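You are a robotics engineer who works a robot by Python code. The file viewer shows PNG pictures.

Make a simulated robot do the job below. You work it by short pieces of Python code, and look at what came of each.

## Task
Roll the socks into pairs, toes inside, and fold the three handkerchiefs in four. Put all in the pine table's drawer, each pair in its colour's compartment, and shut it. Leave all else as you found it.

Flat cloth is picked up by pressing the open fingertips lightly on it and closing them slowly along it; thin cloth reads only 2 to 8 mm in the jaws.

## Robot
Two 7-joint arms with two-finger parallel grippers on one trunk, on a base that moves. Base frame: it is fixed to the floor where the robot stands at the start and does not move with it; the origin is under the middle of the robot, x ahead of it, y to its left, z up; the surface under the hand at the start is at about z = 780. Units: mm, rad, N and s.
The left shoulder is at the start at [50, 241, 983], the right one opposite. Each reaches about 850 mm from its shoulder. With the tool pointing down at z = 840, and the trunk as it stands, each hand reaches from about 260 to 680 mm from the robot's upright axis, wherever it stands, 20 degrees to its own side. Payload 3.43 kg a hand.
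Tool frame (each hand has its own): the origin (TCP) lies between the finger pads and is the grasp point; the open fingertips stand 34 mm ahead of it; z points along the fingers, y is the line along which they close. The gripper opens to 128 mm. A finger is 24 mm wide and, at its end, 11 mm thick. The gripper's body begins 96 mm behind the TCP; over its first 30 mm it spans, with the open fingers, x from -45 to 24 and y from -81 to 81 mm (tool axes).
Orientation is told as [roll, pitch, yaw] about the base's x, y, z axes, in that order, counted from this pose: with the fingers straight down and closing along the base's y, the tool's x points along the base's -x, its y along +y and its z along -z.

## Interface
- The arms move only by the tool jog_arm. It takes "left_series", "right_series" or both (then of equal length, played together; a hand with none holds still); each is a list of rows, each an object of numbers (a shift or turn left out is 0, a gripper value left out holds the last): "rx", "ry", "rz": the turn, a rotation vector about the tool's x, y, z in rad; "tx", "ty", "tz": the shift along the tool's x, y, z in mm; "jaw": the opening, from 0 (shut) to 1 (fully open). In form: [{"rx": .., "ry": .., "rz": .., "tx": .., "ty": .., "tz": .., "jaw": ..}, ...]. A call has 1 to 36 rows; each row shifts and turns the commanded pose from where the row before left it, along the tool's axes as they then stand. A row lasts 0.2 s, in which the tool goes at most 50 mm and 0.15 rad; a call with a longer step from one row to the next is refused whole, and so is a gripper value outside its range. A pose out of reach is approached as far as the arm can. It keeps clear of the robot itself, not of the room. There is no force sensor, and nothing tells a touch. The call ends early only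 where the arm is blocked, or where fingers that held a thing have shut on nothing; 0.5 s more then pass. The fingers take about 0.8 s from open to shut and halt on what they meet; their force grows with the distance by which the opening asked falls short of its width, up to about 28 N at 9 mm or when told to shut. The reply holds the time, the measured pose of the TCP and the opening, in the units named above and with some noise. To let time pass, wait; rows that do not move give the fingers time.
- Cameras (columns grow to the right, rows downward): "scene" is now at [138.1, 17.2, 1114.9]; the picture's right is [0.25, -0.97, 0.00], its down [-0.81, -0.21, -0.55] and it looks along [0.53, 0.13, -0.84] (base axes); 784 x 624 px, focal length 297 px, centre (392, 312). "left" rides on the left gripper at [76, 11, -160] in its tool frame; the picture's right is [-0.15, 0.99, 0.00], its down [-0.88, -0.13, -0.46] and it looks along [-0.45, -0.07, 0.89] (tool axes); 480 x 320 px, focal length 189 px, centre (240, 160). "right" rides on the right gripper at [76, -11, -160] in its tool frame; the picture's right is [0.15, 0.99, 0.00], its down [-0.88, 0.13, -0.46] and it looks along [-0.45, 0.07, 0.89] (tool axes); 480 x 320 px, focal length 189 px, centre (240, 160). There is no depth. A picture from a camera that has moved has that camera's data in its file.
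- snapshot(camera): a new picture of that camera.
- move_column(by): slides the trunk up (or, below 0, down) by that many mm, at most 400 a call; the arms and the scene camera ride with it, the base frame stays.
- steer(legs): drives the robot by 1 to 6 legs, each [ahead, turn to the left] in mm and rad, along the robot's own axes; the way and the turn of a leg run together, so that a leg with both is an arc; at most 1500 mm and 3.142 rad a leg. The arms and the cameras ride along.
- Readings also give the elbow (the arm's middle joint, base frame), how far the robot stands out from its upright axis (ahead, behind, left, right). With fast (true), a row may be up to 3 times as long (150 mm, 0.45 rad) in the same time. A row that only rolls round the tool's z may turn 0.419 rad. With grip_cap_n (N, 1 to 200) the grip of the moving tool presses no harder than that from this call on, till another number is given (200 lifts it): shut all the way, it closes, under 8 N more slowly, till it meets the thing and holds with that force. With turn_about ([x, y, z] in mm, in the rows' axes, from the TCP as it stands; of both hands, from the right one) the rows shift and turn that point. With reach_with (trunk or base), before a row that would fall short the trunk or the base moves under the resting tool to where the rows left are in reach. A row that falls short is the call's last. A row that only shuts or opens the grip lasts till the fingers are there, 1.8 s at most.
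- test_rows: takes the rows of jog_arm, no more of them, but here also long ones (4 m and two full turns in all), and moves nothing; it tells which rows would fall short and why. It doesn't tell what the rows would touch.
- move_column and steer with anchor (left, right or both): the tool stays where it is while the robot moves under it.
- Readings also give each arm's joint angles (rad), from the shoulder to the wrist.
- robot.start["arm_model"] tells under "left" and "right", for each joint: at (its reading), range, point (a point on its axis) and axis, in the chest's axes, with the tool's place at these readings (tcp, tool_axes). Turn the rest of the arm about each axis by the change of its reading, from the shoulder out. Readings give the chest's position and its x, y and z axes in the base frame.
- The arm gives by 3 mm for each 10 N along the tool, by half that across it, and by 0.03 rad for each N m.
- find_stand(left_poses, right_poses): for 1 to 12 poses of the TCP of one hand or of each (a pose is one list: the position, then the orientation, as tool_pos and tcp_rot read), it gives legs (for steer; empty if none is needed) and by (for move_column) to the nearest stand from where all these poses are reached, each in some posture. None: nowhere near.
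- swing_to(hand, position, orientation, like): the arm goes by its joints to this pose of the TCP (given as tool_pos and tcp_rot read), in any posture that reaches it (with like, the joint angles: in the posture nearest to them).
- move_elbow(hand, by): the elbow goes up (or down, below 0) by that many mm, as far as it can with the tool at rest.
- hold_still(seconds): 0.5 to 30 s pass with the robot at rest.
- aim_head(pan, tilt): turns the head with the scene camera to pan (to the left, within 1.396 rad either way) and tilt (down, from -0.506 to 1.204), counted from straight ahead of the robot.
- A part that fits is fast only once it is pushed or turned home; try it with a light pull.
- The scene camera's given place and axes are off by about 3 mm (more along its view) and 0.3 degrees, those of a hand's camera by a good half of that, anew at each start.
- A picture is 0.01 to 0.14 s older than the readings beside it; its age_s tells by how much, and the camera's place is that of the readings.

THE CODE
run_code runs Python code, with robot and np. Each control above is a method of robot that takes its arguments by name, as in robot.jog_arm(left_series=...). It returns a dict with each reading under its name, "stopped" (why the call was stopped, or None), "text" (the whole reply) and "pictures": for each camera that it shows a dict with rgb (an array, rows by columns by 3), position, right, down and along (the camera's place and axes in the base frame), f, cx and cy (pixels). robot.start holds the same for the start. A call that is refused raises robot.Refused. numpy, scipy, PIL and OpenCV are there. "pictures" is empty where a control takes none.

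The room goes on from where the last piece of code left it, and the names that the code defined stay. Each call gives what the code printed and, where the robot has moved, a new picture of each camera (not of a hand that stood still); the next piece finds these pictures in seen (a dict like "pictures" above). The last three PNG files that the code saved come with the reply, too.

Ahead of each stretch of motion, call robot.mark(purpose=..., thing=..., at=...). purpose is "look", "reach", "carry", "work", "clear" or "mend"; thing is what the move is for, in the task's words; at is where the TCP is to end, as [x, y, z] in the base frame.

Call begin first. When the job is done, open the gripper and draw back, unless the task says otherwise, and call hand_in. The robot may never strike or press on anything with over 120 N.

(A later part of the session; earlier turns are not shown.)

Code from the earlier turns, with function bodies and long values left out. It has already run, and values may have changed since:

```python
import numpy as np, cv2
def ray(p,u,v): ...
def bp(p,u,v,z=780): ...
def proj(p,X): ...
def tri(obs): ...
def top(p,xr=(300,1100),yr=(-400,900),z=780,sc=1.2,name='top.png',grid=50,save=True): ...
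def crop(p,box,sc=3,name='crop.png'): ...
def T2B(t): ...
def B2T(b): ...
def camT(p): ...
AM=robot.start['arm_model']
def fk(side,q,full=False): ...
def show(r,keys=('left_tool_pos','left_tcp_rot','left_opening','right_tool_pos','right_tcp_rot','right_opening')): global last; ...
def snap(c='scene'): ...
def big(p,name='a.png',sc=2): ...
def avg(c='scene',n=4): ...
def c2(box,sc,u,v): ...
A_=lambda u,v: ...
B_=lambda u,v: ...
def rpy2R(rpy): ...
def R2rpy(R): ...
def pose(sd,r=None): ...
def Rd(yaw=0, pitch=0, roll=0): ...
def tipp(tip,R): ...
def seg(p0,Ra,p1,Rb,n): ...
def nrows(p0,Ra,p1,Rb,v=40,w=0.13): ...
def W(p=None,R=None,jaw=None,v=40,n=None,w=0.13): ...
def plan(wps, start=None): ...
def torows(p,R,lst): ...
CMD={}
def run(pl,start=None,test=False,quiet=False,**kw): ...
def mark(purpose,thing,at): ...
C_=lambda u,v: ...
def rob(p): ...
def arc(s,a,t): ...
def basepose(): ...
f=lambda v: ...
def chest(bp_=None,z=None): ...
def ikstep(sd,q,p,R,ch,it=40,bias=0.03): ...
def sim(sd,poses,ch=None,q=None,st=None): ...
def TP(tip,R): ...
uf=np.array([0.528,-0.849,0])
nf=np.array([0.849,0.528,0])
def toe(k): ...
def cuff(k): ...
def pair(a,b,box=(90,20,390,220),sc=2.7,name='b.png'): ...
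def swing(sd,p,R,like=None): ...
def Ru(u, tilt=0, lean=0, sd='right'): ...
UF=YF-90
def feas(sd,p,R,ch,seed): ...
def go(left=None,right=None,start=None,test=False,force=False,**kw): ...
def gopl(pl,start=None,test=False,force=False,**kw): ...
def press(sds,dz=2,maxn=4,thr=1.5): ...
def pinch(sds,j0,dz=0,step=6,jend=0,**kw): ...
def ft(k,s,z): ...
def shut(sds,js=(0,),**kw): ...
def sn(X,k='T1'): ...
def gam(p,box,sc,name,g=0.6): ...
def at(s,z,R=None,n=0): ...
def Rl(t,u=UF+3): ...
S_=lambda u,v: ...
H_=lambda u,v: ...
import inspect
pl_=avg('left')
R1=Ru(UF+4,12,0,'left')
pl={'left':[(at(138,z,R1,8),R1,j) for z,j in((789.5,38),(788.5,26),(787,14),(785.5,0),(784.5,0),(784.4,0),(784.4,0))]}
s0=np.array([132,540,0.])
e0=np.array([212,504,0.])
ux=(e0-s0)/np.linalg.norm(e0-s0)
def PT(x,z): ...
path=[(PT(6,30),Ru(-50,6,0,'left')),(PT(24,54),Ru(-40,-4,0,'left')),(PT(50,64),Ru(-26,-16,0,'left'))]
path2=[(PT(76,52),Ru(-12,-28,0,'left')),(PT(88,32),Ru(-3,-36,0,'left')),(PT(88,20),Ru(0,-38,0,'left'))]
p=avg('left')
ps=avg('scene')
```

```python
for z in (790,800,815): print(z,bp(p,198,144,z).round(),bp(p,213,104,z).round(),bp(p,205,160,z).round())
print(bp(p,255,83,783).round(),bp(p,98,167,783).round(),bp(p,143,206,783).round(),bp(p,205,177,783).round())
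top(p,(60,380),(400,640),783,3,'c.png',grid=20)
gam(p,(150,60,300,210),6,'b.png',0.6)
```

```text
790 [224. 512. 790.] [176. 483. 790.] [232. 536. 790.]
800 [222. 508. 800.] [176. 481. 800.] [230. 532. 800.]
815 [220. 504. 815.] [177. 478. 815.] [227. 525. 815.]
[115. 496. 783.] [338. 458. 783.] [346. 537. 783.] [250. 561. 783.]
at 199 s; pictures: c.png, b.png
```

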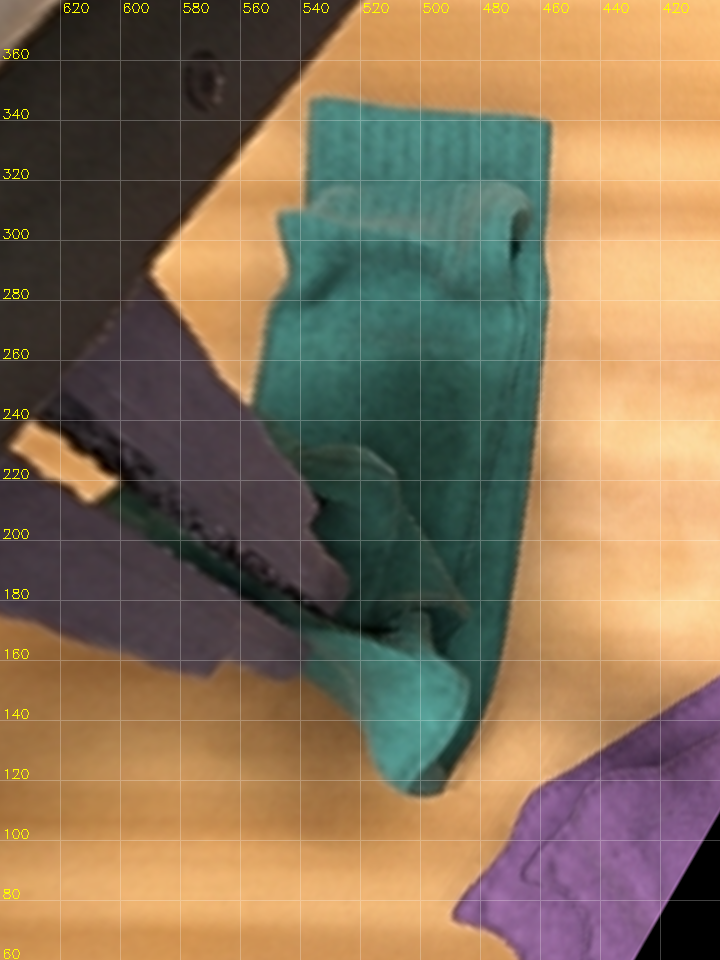

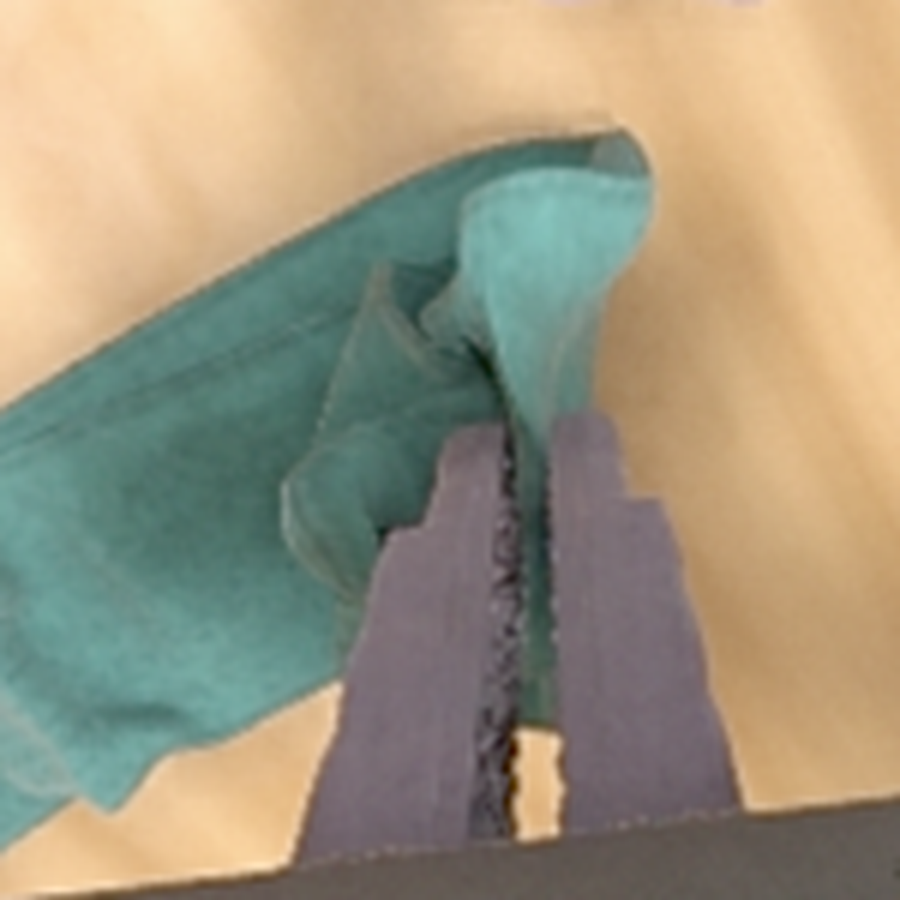

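```python
path2=[(np.array([203,511,840.]),Ru(-14,-27,0,'left')),(np.array([224,505,824.]),Ru(-4,-32,0,'left')),(np.array([229,504,804.]),Ru(0,-32,0,'left'))]
sim('left',[TP(*a) for a in path2])
mark('work','teal socks',tipp(*path2[-1]))
r=go(left=[W(tipp(t,R),R,v=16) for t,R in path2],start=dict(CMD))
p=avg('left');gam(p,(120,40,340,210),5,'b.png',0.7);ps=avg('scene');gam(ps,(280,300,460,480),5,'a.png',0.7)
```

```text
[218. 507. 870.] q [ 1.55  0.13 -1.95  1.04  2.03 -1.62  2.17] bad 0.0 elb [ 127.  689. 1176.]
   [242. 504. 853.] q [ 1.45 -0.01 -1.94  0.63  2.09 -1.73  2.11] bad 0.0 elb [ 124.  648. 1142.]
   [247. 504. 833.] q [ 1.39 -0.04 -1.93  0.52  2.08 -1.72  2.1 ] bad 0.0 elb [ 120.  639. 1126.]
7 rows: every row is in reach
left err [-0.7  1.3 -0. ] 0.004
t 201.1 stopped: None
  left T [246.3 505.3 832.8] rot [0.557, -0.002, 1.318] open 7.0 q [ 1.4  -0.02 -1.93  0.55  2.08 -1.71  2.12] elb [ 121.  643. 1127.]
  right T [279.5 250.2 924.8] rot [0.0, 0.002, -1.826] open 40.0 q [ 1.41  0.61 -1.43  1.52 -1.7   1.61 -0.67] elb [  78.   26. 1149.]
  base T [-237.3  428.6] hd -0.002 chest [-233.2  428.8 1188.2]
at 201 s; pictures: scene, left, b.png, a.png
```

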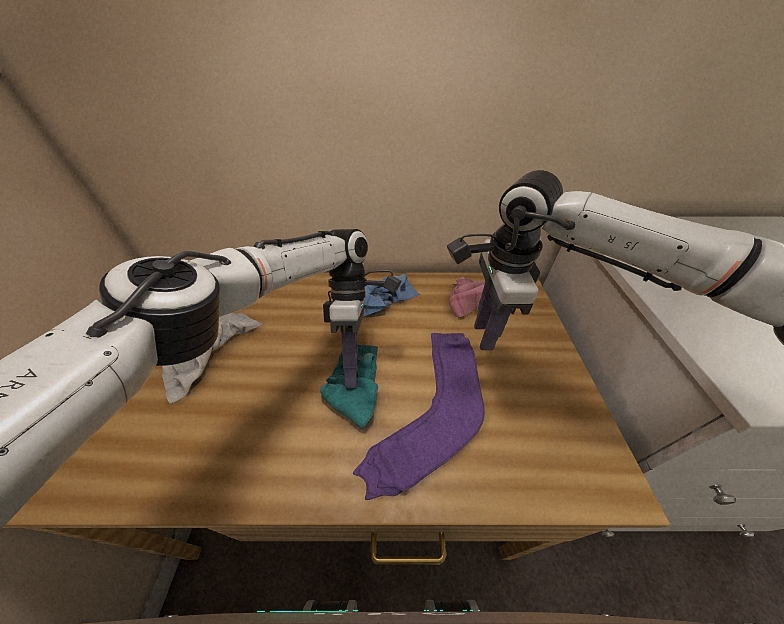

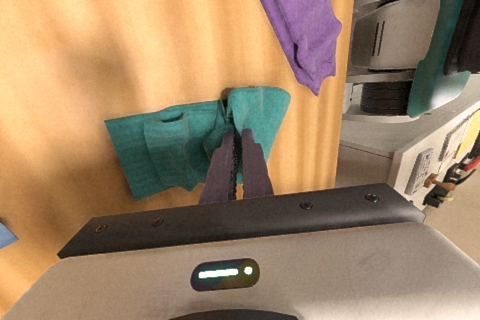

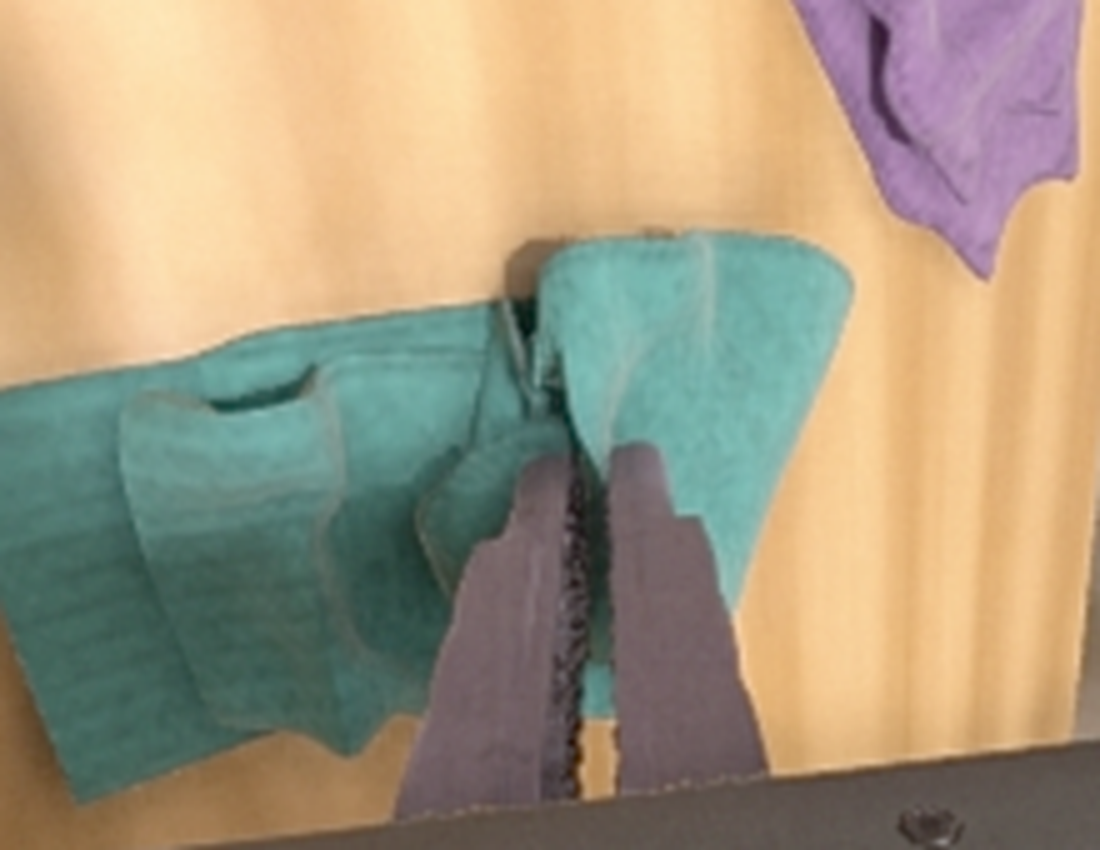

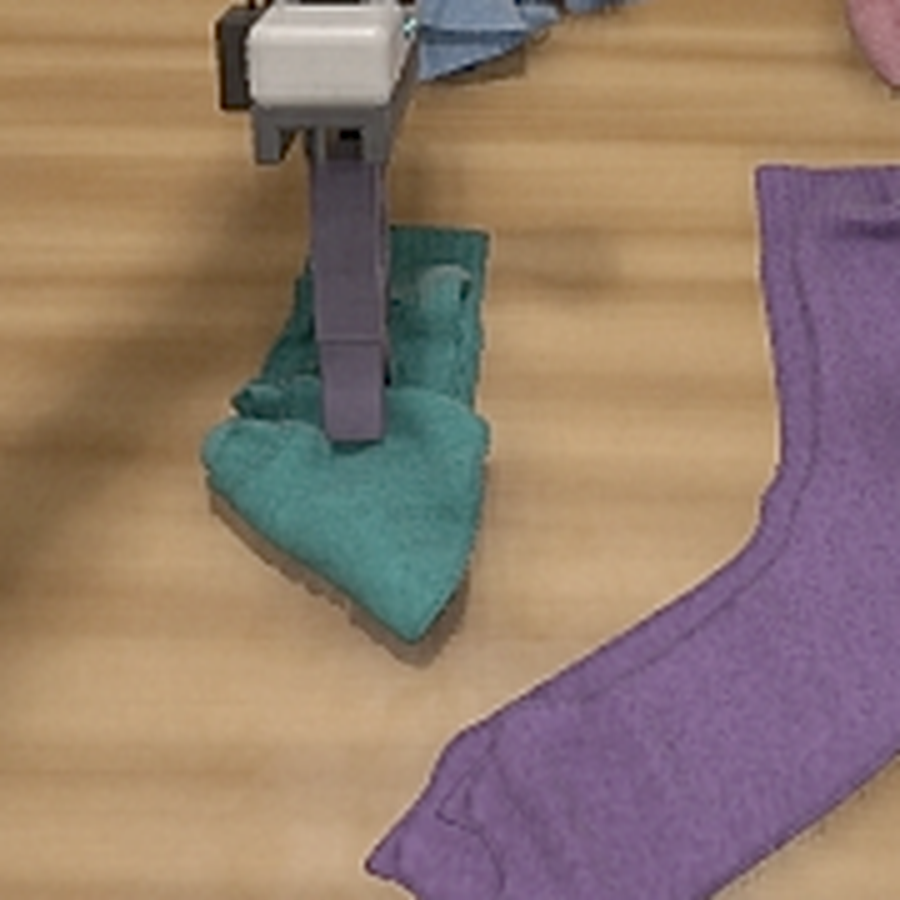

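```python
p0,R0_=CMD['left']
Rn=Ru(-20,5,0,'left')
mark('clear','teal socks',tipp([180,525,870],Rn))
r=go(left=[W(p0+[0,0,1],R0_,24,n=3),W(p0-R0_[:,2]*22+[0,0,4],R0_,26,v=14),W(tipp([225,510,865],Ru(-6,-22,0,'left')),Ru(-6,-22,0,'left'),40,v=25),W(tipp([175,528,870],Rn),Rn,50)],start=dict(CMD))
p=avg('left');gam(p,(120,20,340,210),5,'b.png',0.7);ps=avg('scene');gam(ps,(280,300,460,480),5,'a.png',0.7);top(p,(60,380),(400,640),795,3,'c.png',grid=20)
```

```text
12 rows: every row is in reach
left err [ 0.3  0.2 -0.1] 0.007
t 204.2 stopped: None
  left T [172.5 529.2 903.8] rot [-0.086, -0.003, 0.972] open 49.8 q [ 1.84  0.51 -2.05  2.    1.57 -1.13  2.67] elb [  89.  805. 1255.]
  right T [279.7 249.8 924.5] rot [0.0, 0.004, -1.826] open 40.0 q [ 1.41  0.61 -1.43  1.52 -1.7   1.61 -0.67] elb [  78.   26. 1150.]
  base T [-237.3  428.6] hd -0.002 chest [-233.   428.4 1189.3]
at 204 s; pictures: scene, left, b.png, a.png, c.png
```

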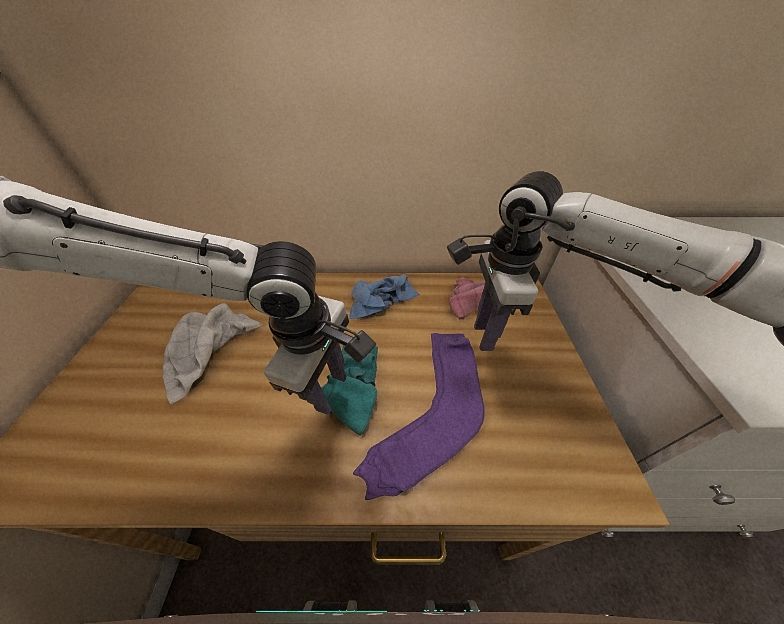

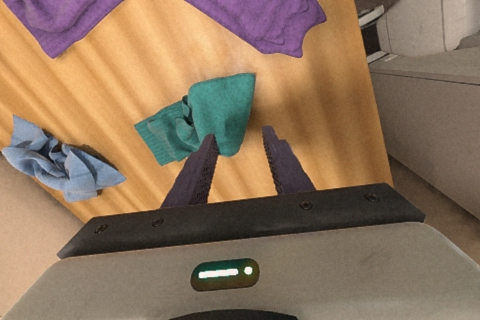

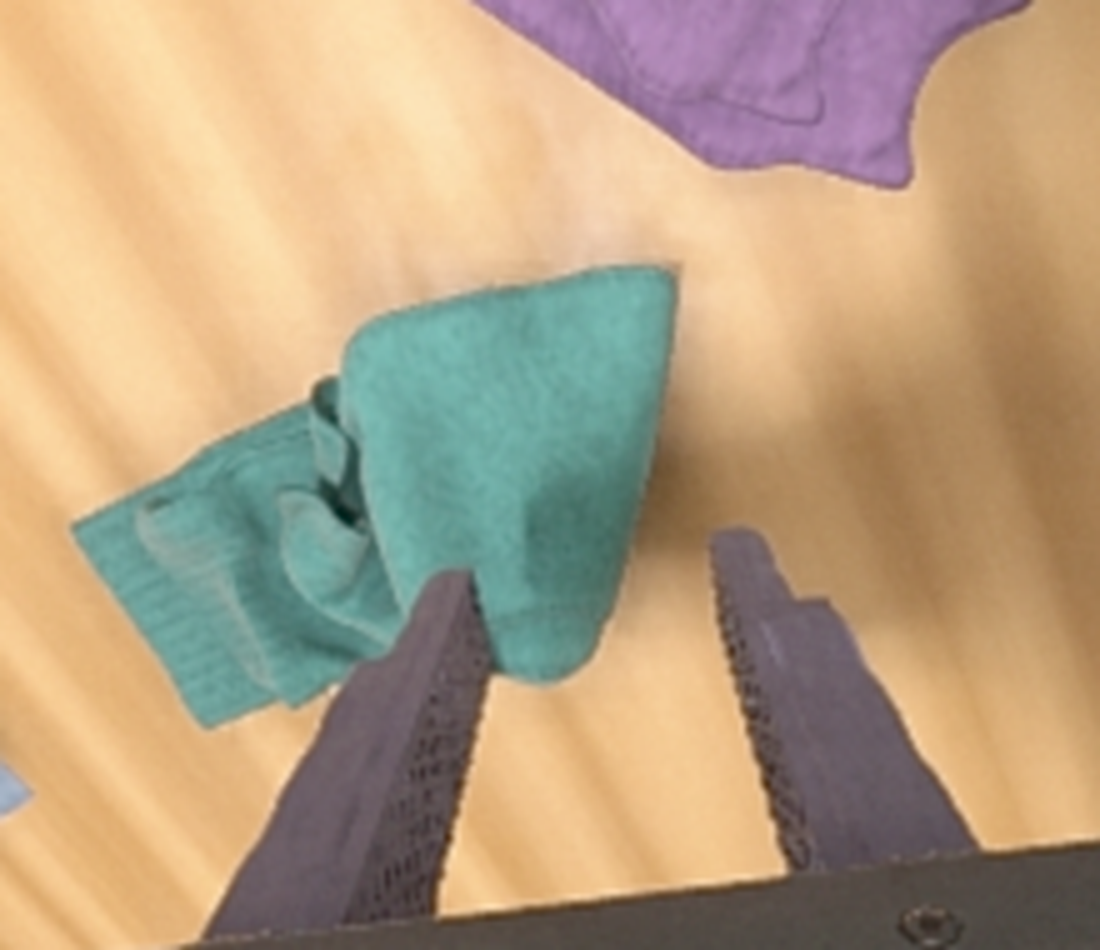

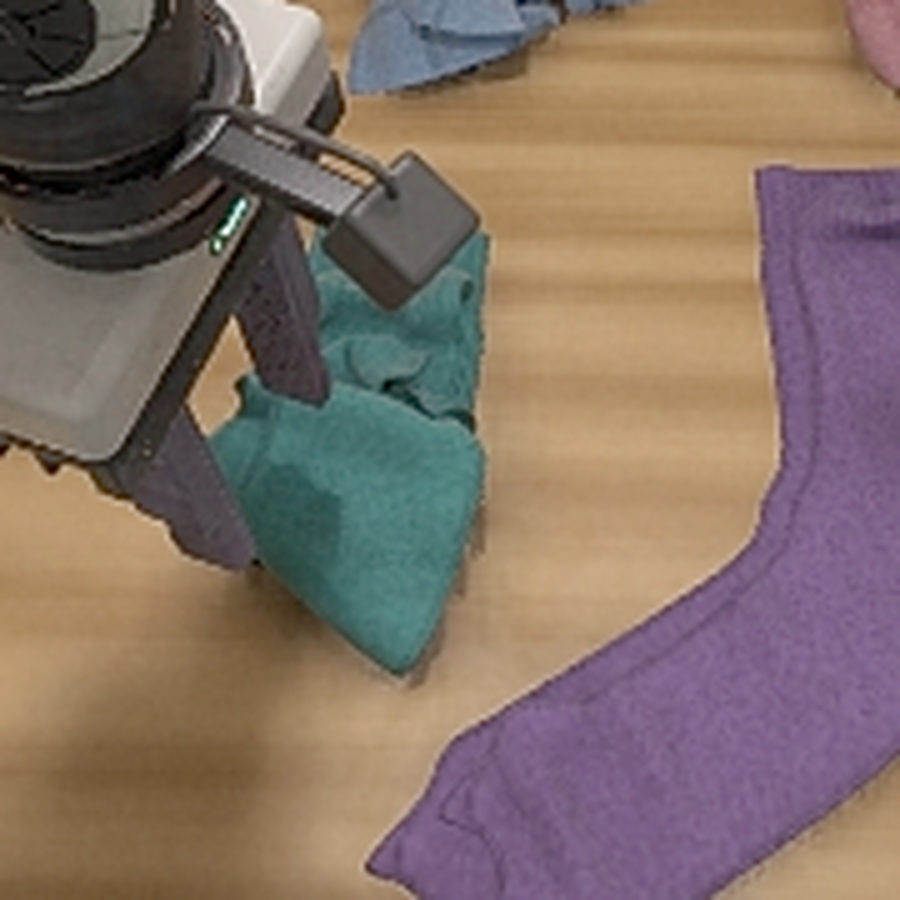

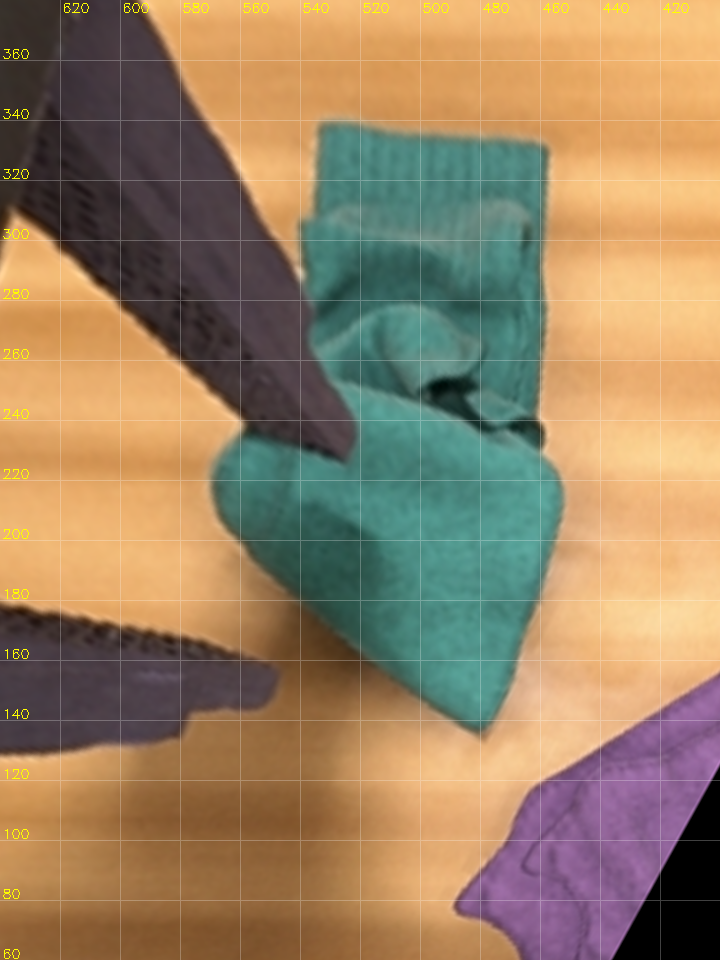

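```python
top(ps,(0,420),(200,600),783,2.6,'a.png',grid=20)
top(p,(0,260),(260,560),783,3.5,'c.png',grid=20)
for sd in AM: print(sd,np.round(AM[sd]['range'],2).tolist())
pos,Rq,pts,axs=fk('right',last['right_joint angles'],True);c,Rc=chest();print([ (c+Rc@x).round() for x in pts],(c+Rc@pos).round())
```

```text
left [[-1.15, 2.97], [-0.4, 2.57], [-2.57, 2.57], [0.03, 2.51], [-2.86, 2.86], [-2.01, 2.01], [-3.0, 3.0]]
right [[-1.15, 2.97], [-0.4, 2.57], [-2.57, 2.57], [0.03, 2.51], [-2.86, 2.86], [-2.01, 2.01], [-3.0, 3.0]]
[array([-183.,  252., 1189.]), array([-183.,  187., 1189.]), array([-108.,  134., 1177.]), array([  80.,   27., 1150.]), array([ 154.,   90., 1152.]), array([ 280.,  250., 1161.]), array([ 280.,  250., 1106.])] [280. 251. 925.]
at 204 s; pictures: a.png, c.png
```

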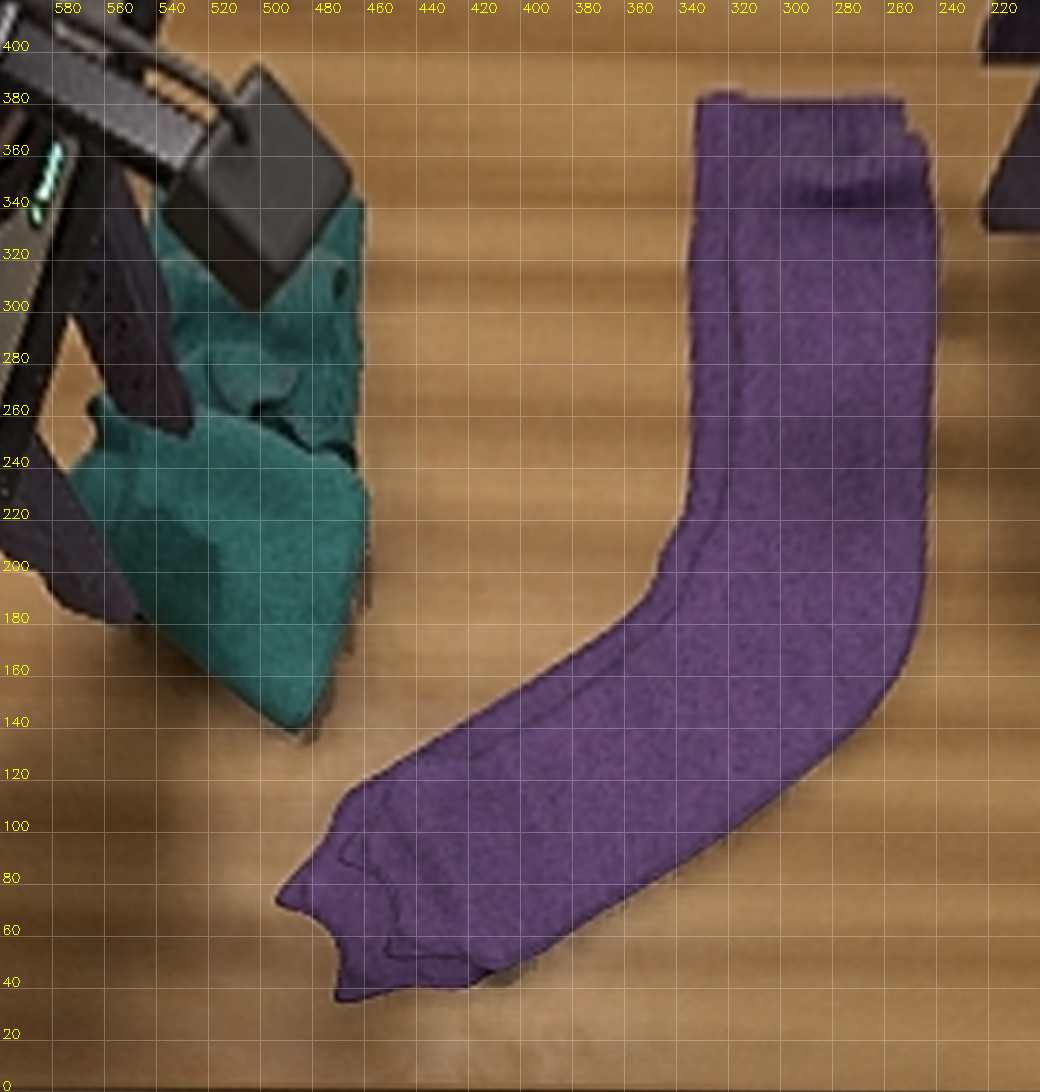

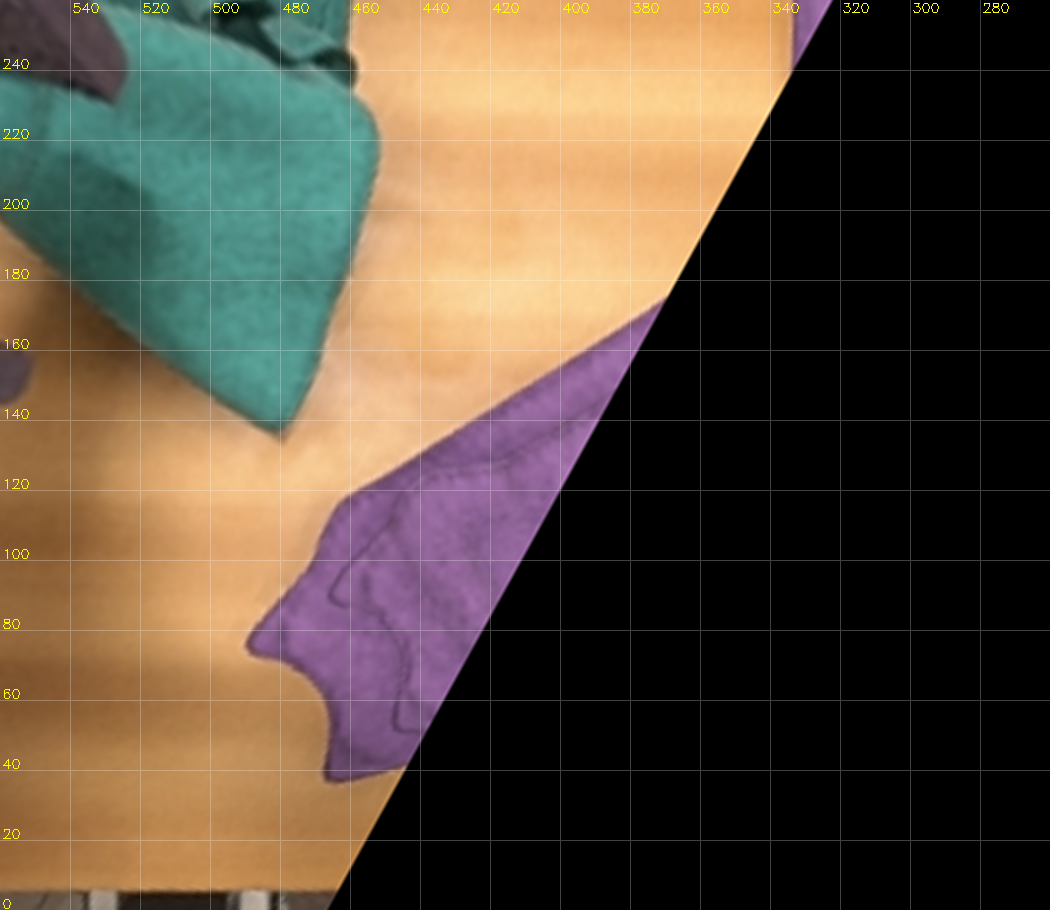

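```python
gp=np.array([56,468,0.])
def ap(s,z,R,n=0): return tipp(gp+uf*s+nf*n+[0,0,z],R)
Rp=Ru(UF,4,0,'right')
fl1=[(21,781.5,4),(27,803,-12),(48,818,-36),(72,813,-56),(88,798,-62)]
sim('right',[(ap(21,840,Rp),Rp)]+[(ap(s,z,Ru(UF,t)),Ru(UF,t)) for s,z,t in fl1])
RL=Ru(-20,0,0,'left')
mark('reach','purple socks',ap(21,782,Rp))
r=go(left=[W([215,660,915],RL,50),W([230,700,915],RL,50)],right=[W(ap(50,860,Rp),Ru(UF+10,0),48),W(ap(21,812,Rp),Rp,48,v=25)])
p=avg('right');gam(p,(120,20,360,210),5,'b.png',0.7);top(p,(0,200),(340,540),783,4,'c.png',grid=20)
```

```text
[ 66. 452. 874.] q [ 1.29  0.11 -1.6   1.94 -1.88  1.68  1.27] bad 0.0 elb [ 114.  171. 1102.]
   [ 66. 452. 815.] q [ 1.21  0.11 -1.72  1.87 -1.99  1.57  1.24] bad 0.0 elb [ 106.  171. 1078.]
   [ 74. 439. 836.] q [ 1.18  0.36 -1.59  1.96 -1.86  1.38  1.04] bad 0.0 elb [  92.   97. 1077.]
   [ 92. 410. 846.] q [ 1.04  0.64 -1.43  1.87 -1.49  1.16  0.53] bad 0.0 elb [  43.   19. 1060.]
   [109. 383. 832.] q [ 0.87  0.69 -1.31  1.59 -1.1   1.2   0.01] bad 0.0 elb [  11.    4. 1031.]
   [118. 368. 814.] q [ 0.81  0.66 -1.27  1.42 -0.99  1.28 -0.17] bad 0.0 elb [   6.   11. 1017.]
10 rows: every row is in reach
left err [ 0.2  0.2 -0.4] 0.005
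right err [ 0.3  0.8 -0.9] 0.004
t 206.7 stopped: None
  left T [230.2 700.2 914.6] rot [0.003, 0.002, 0.962] open 49.8 q [ 1.89  0.88 -2.11  1.78  1.72 -1.25  2.04] elb [  23.  896. 1244.]
  right T [ 66.1 453.  845. ] rot [0.072, -0.003, -2.841] open 47.9 q [ 1.18  0.12 -1.6   1.91 -1.98  1.7   1.23] elb [ 103.  170. 1070.]
  base T [-237.3  428.6] hd -0.002 chest [-232.9  428.7 1187.6]
at 207 s; pictures: scene, right, left, b.png, c.png
```

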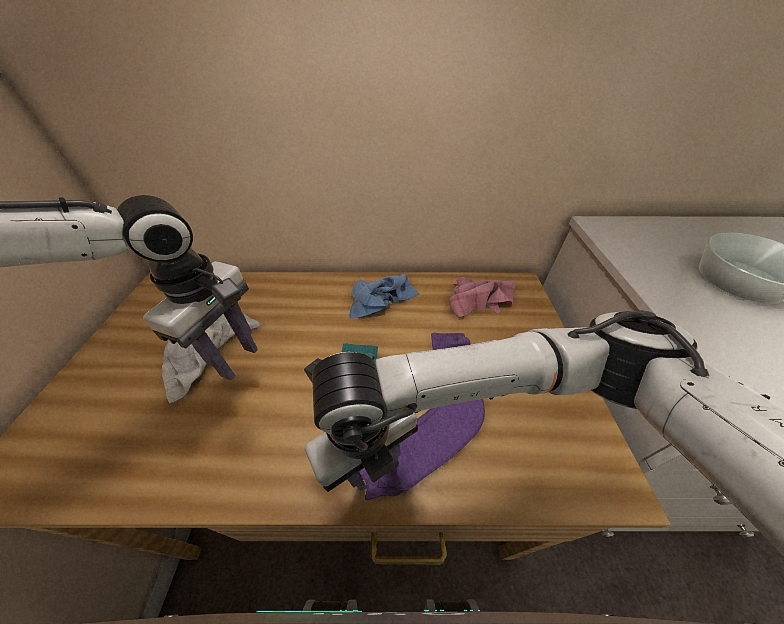

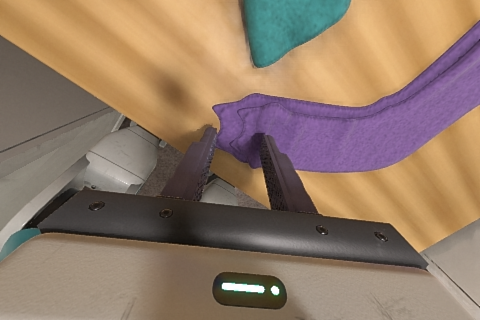

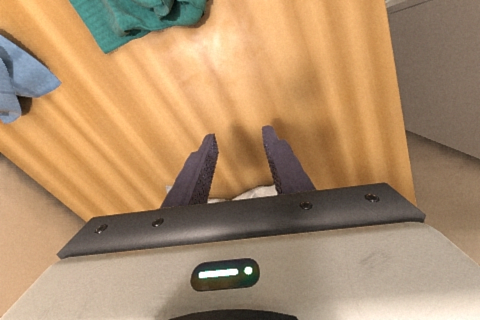

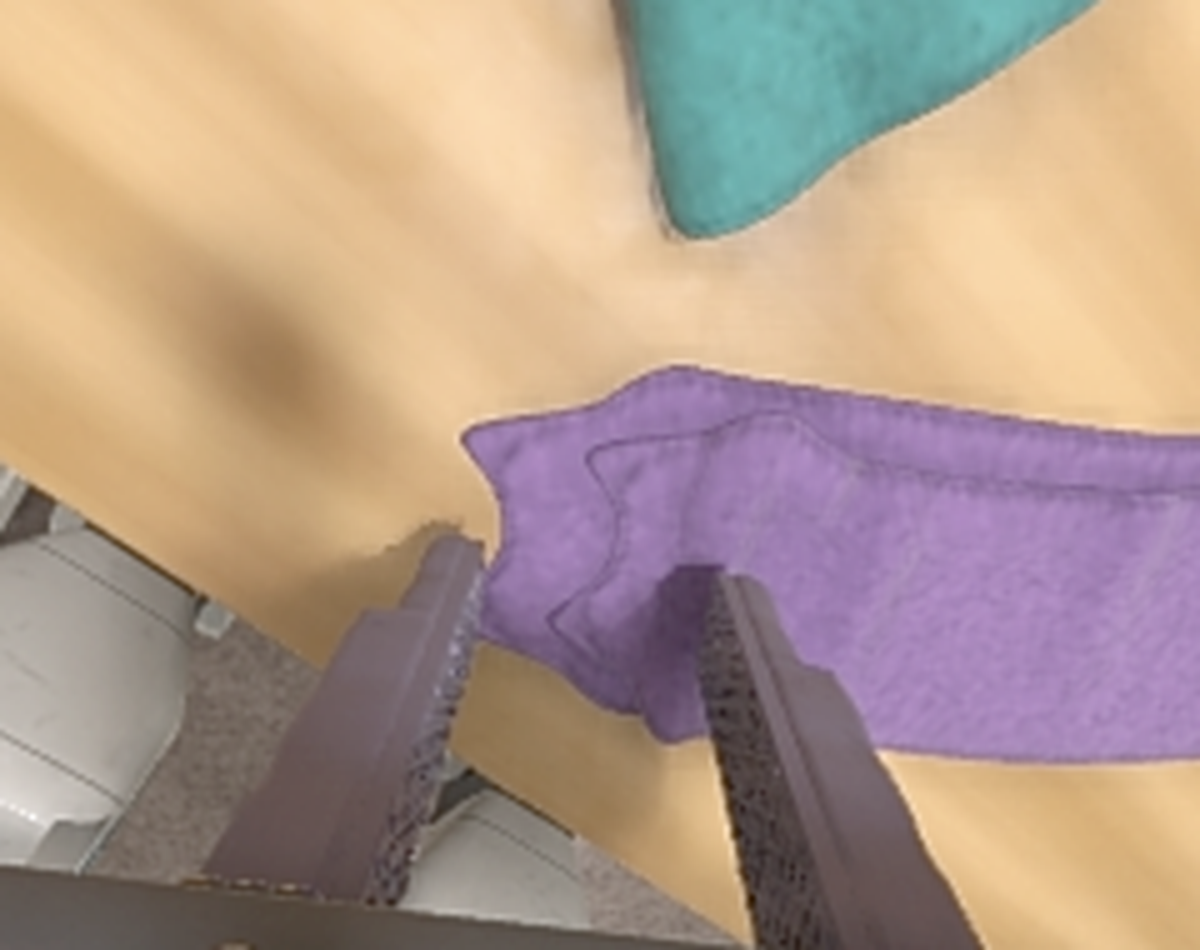

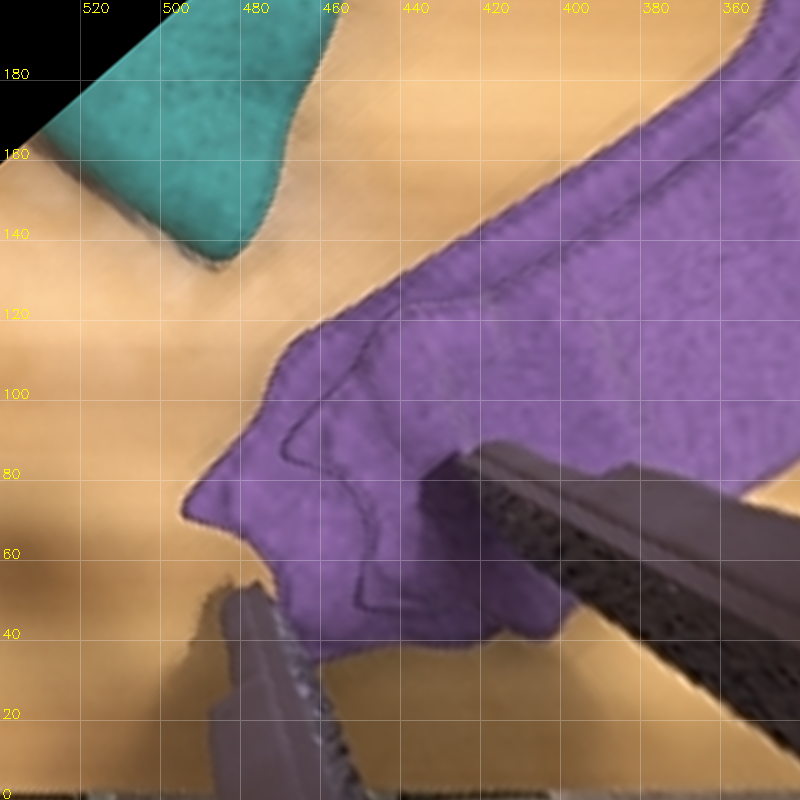

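```python
Rp=Ru(UF,3,0,'right')
mark('reach','purple socks',ap(18,781.5,Rp,3))
r=go(right=[W(ap(18,792,Rp,3),Rp,54,v=15),W(ap(18,781.2,Rp,3),Rp,54,v=6),W(None,None,54,n=1)],start=dict(CMD))
p=avg('right');gam(p,(160,70,320,200),7,'b.png',0.7)
```

```text
5 rows: every row is in reach
right err [0.2 0.1 1.5] 0.004
t 207.8 stopped: None
  left T [229.6 699.5 915.4] rot [0.002, 0.0, 0.962] open 49.8 q [ 1.89  0.88 -2.11  1.78  1.72 -1.25  2.04] elb [  23.  896. 1244.]
  right T [ 67.3 456.  816.7] rot [0.056, -0.002, -2.841] open 53.9 q [ 1.14  0.12 -1.64  1.86 -2.03  1.63  1.19] elb [  98.  170. 1057.]
  base T [-237.3  428.6] hd -0.002 chest [-233.5  428.5 1187.8]
at 208 s; pictures: scene, right, b.png
```

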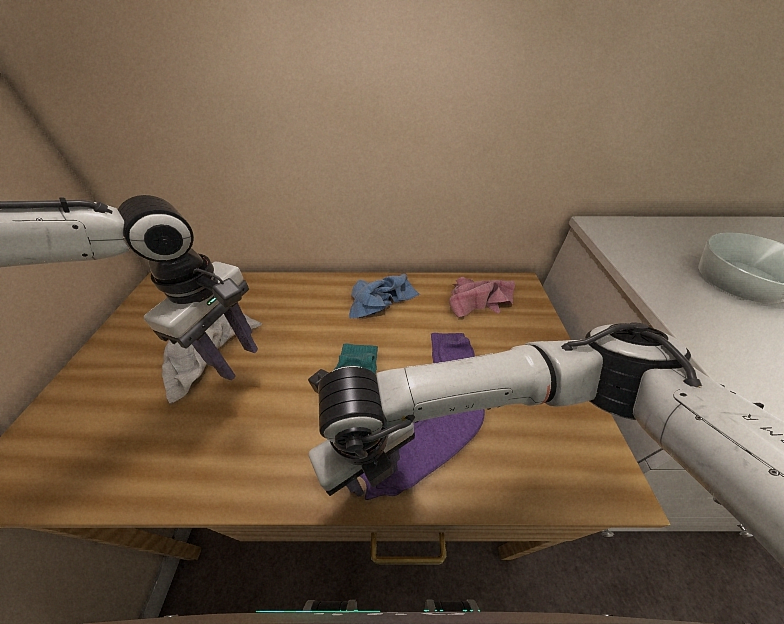

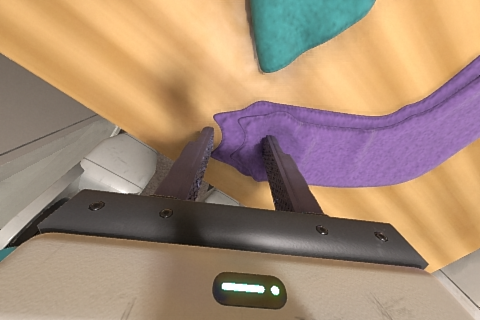

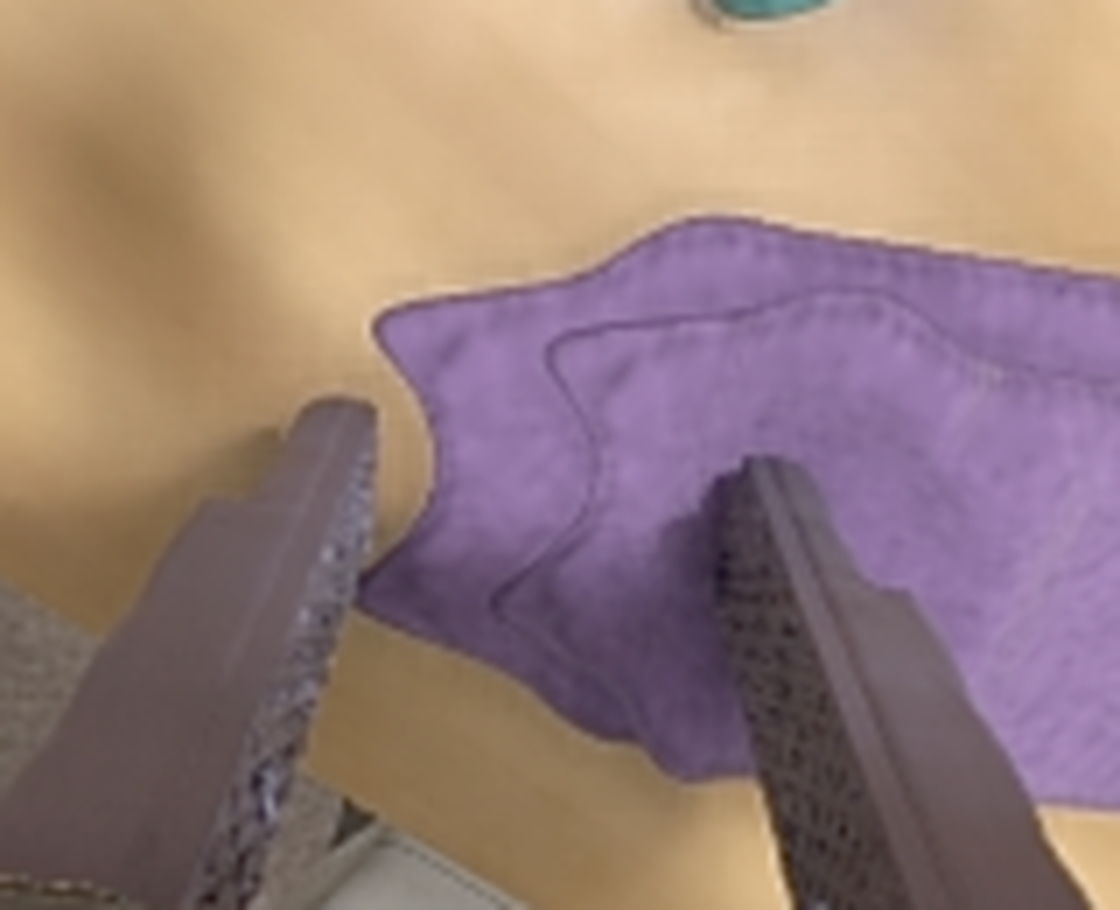

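```python
pl={'right':[(ap(18,z,Rp,3),Rp,j) for z,j in((780.9,44),(780.6,34),(780.3,24),(780.1,14),(779.9,0),(779.7,0),(779.5,0),(779.8,0))]}
r=run(pl,start=dict(CMD))
p=avg('right');gam(p,(160,70,320,200),7,'b.png',0.7)
```

```text
right err [1.5 0.5 3.8] 0.007
t 214.9 stopped: None
  left T [229.5 699.5 915.3] rot [0.002, 0.0, 0.962] open 49.8 q [ 1.89  0.88 -2.11  1.78  1.72 -1.25  2.04] elb [  23.  896. 1244.]
  right T [ 68.6 456.3 817.6] rot [0.058, 0.003, -2.843] open 4.9 q [ 1.14  0.12 -1.64  1.86 -2.04  1.64  1.2 ] elb [  98.  170. 1058.]
  base T [-237.3  428.6] hd -0.002 chest [-233.5  428.5 1187.6]
at 215 s; pictures: scene, right, b.png
```

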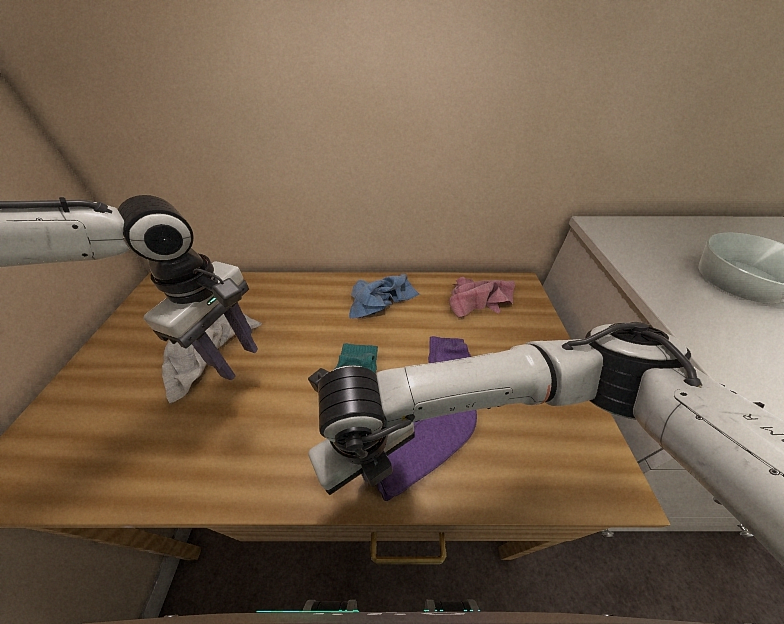

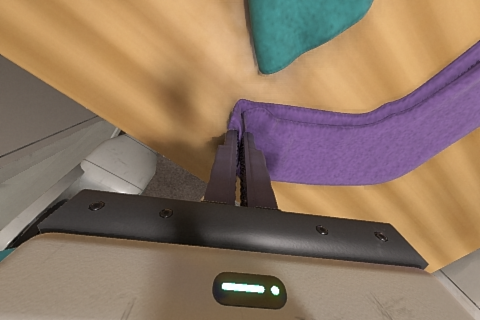

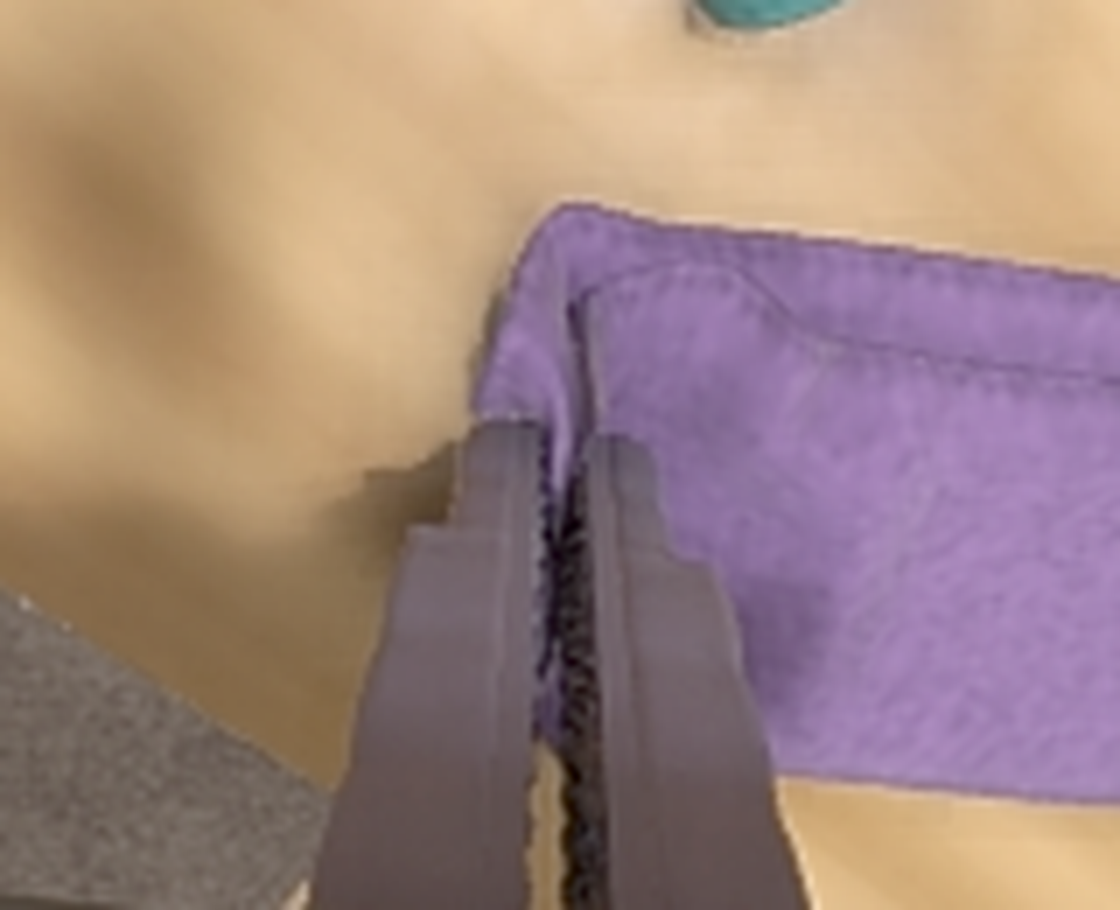

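```python
fl1=[(23,803,-10),(42,820,-34),(68,816,-55),(88,799,-62)]
mark('work','purple socks',ap(88,799,Ru(UF,-62),3))
r=go(right=[W(ap(s,z,Ru(UF,t),3),Ru(UF,t),v=22) for s,z,t in fl1],start=dict(CMD))
p=avg('right');gam(p,(140,50,340,200),6,'b.png',0.7);ps=avg('scene');gam(ps,(320,400,500,530),6,'a.png',0.7)
```

```text
11 rows: every row is in reach
right err [0.1 0.1 0. ] 0.005
t 217.6 stopped: None
  left T [229.8 699.6 915.1] rot [0.002, 0.0, 0.962] open 49.8 q [ 1.89  0.88 -2.11  1.78  1.72 -1.25  2.04] elb [  23.  896. 1244.]
  right T [121.  369.5 815. ] rot [-1.08, 0.005, -2.841] open 4.6 q [ 0.74  0.63 -1.14  1.41 -1.08  1.35 -0.13] elb [  -3.   18. 1000.]
  base T [-237.3  428.6] hd -0.002 chest [-233.1  428.7 1187.6]
at 218 s; pictures: scene, right, b.png, a.png
```

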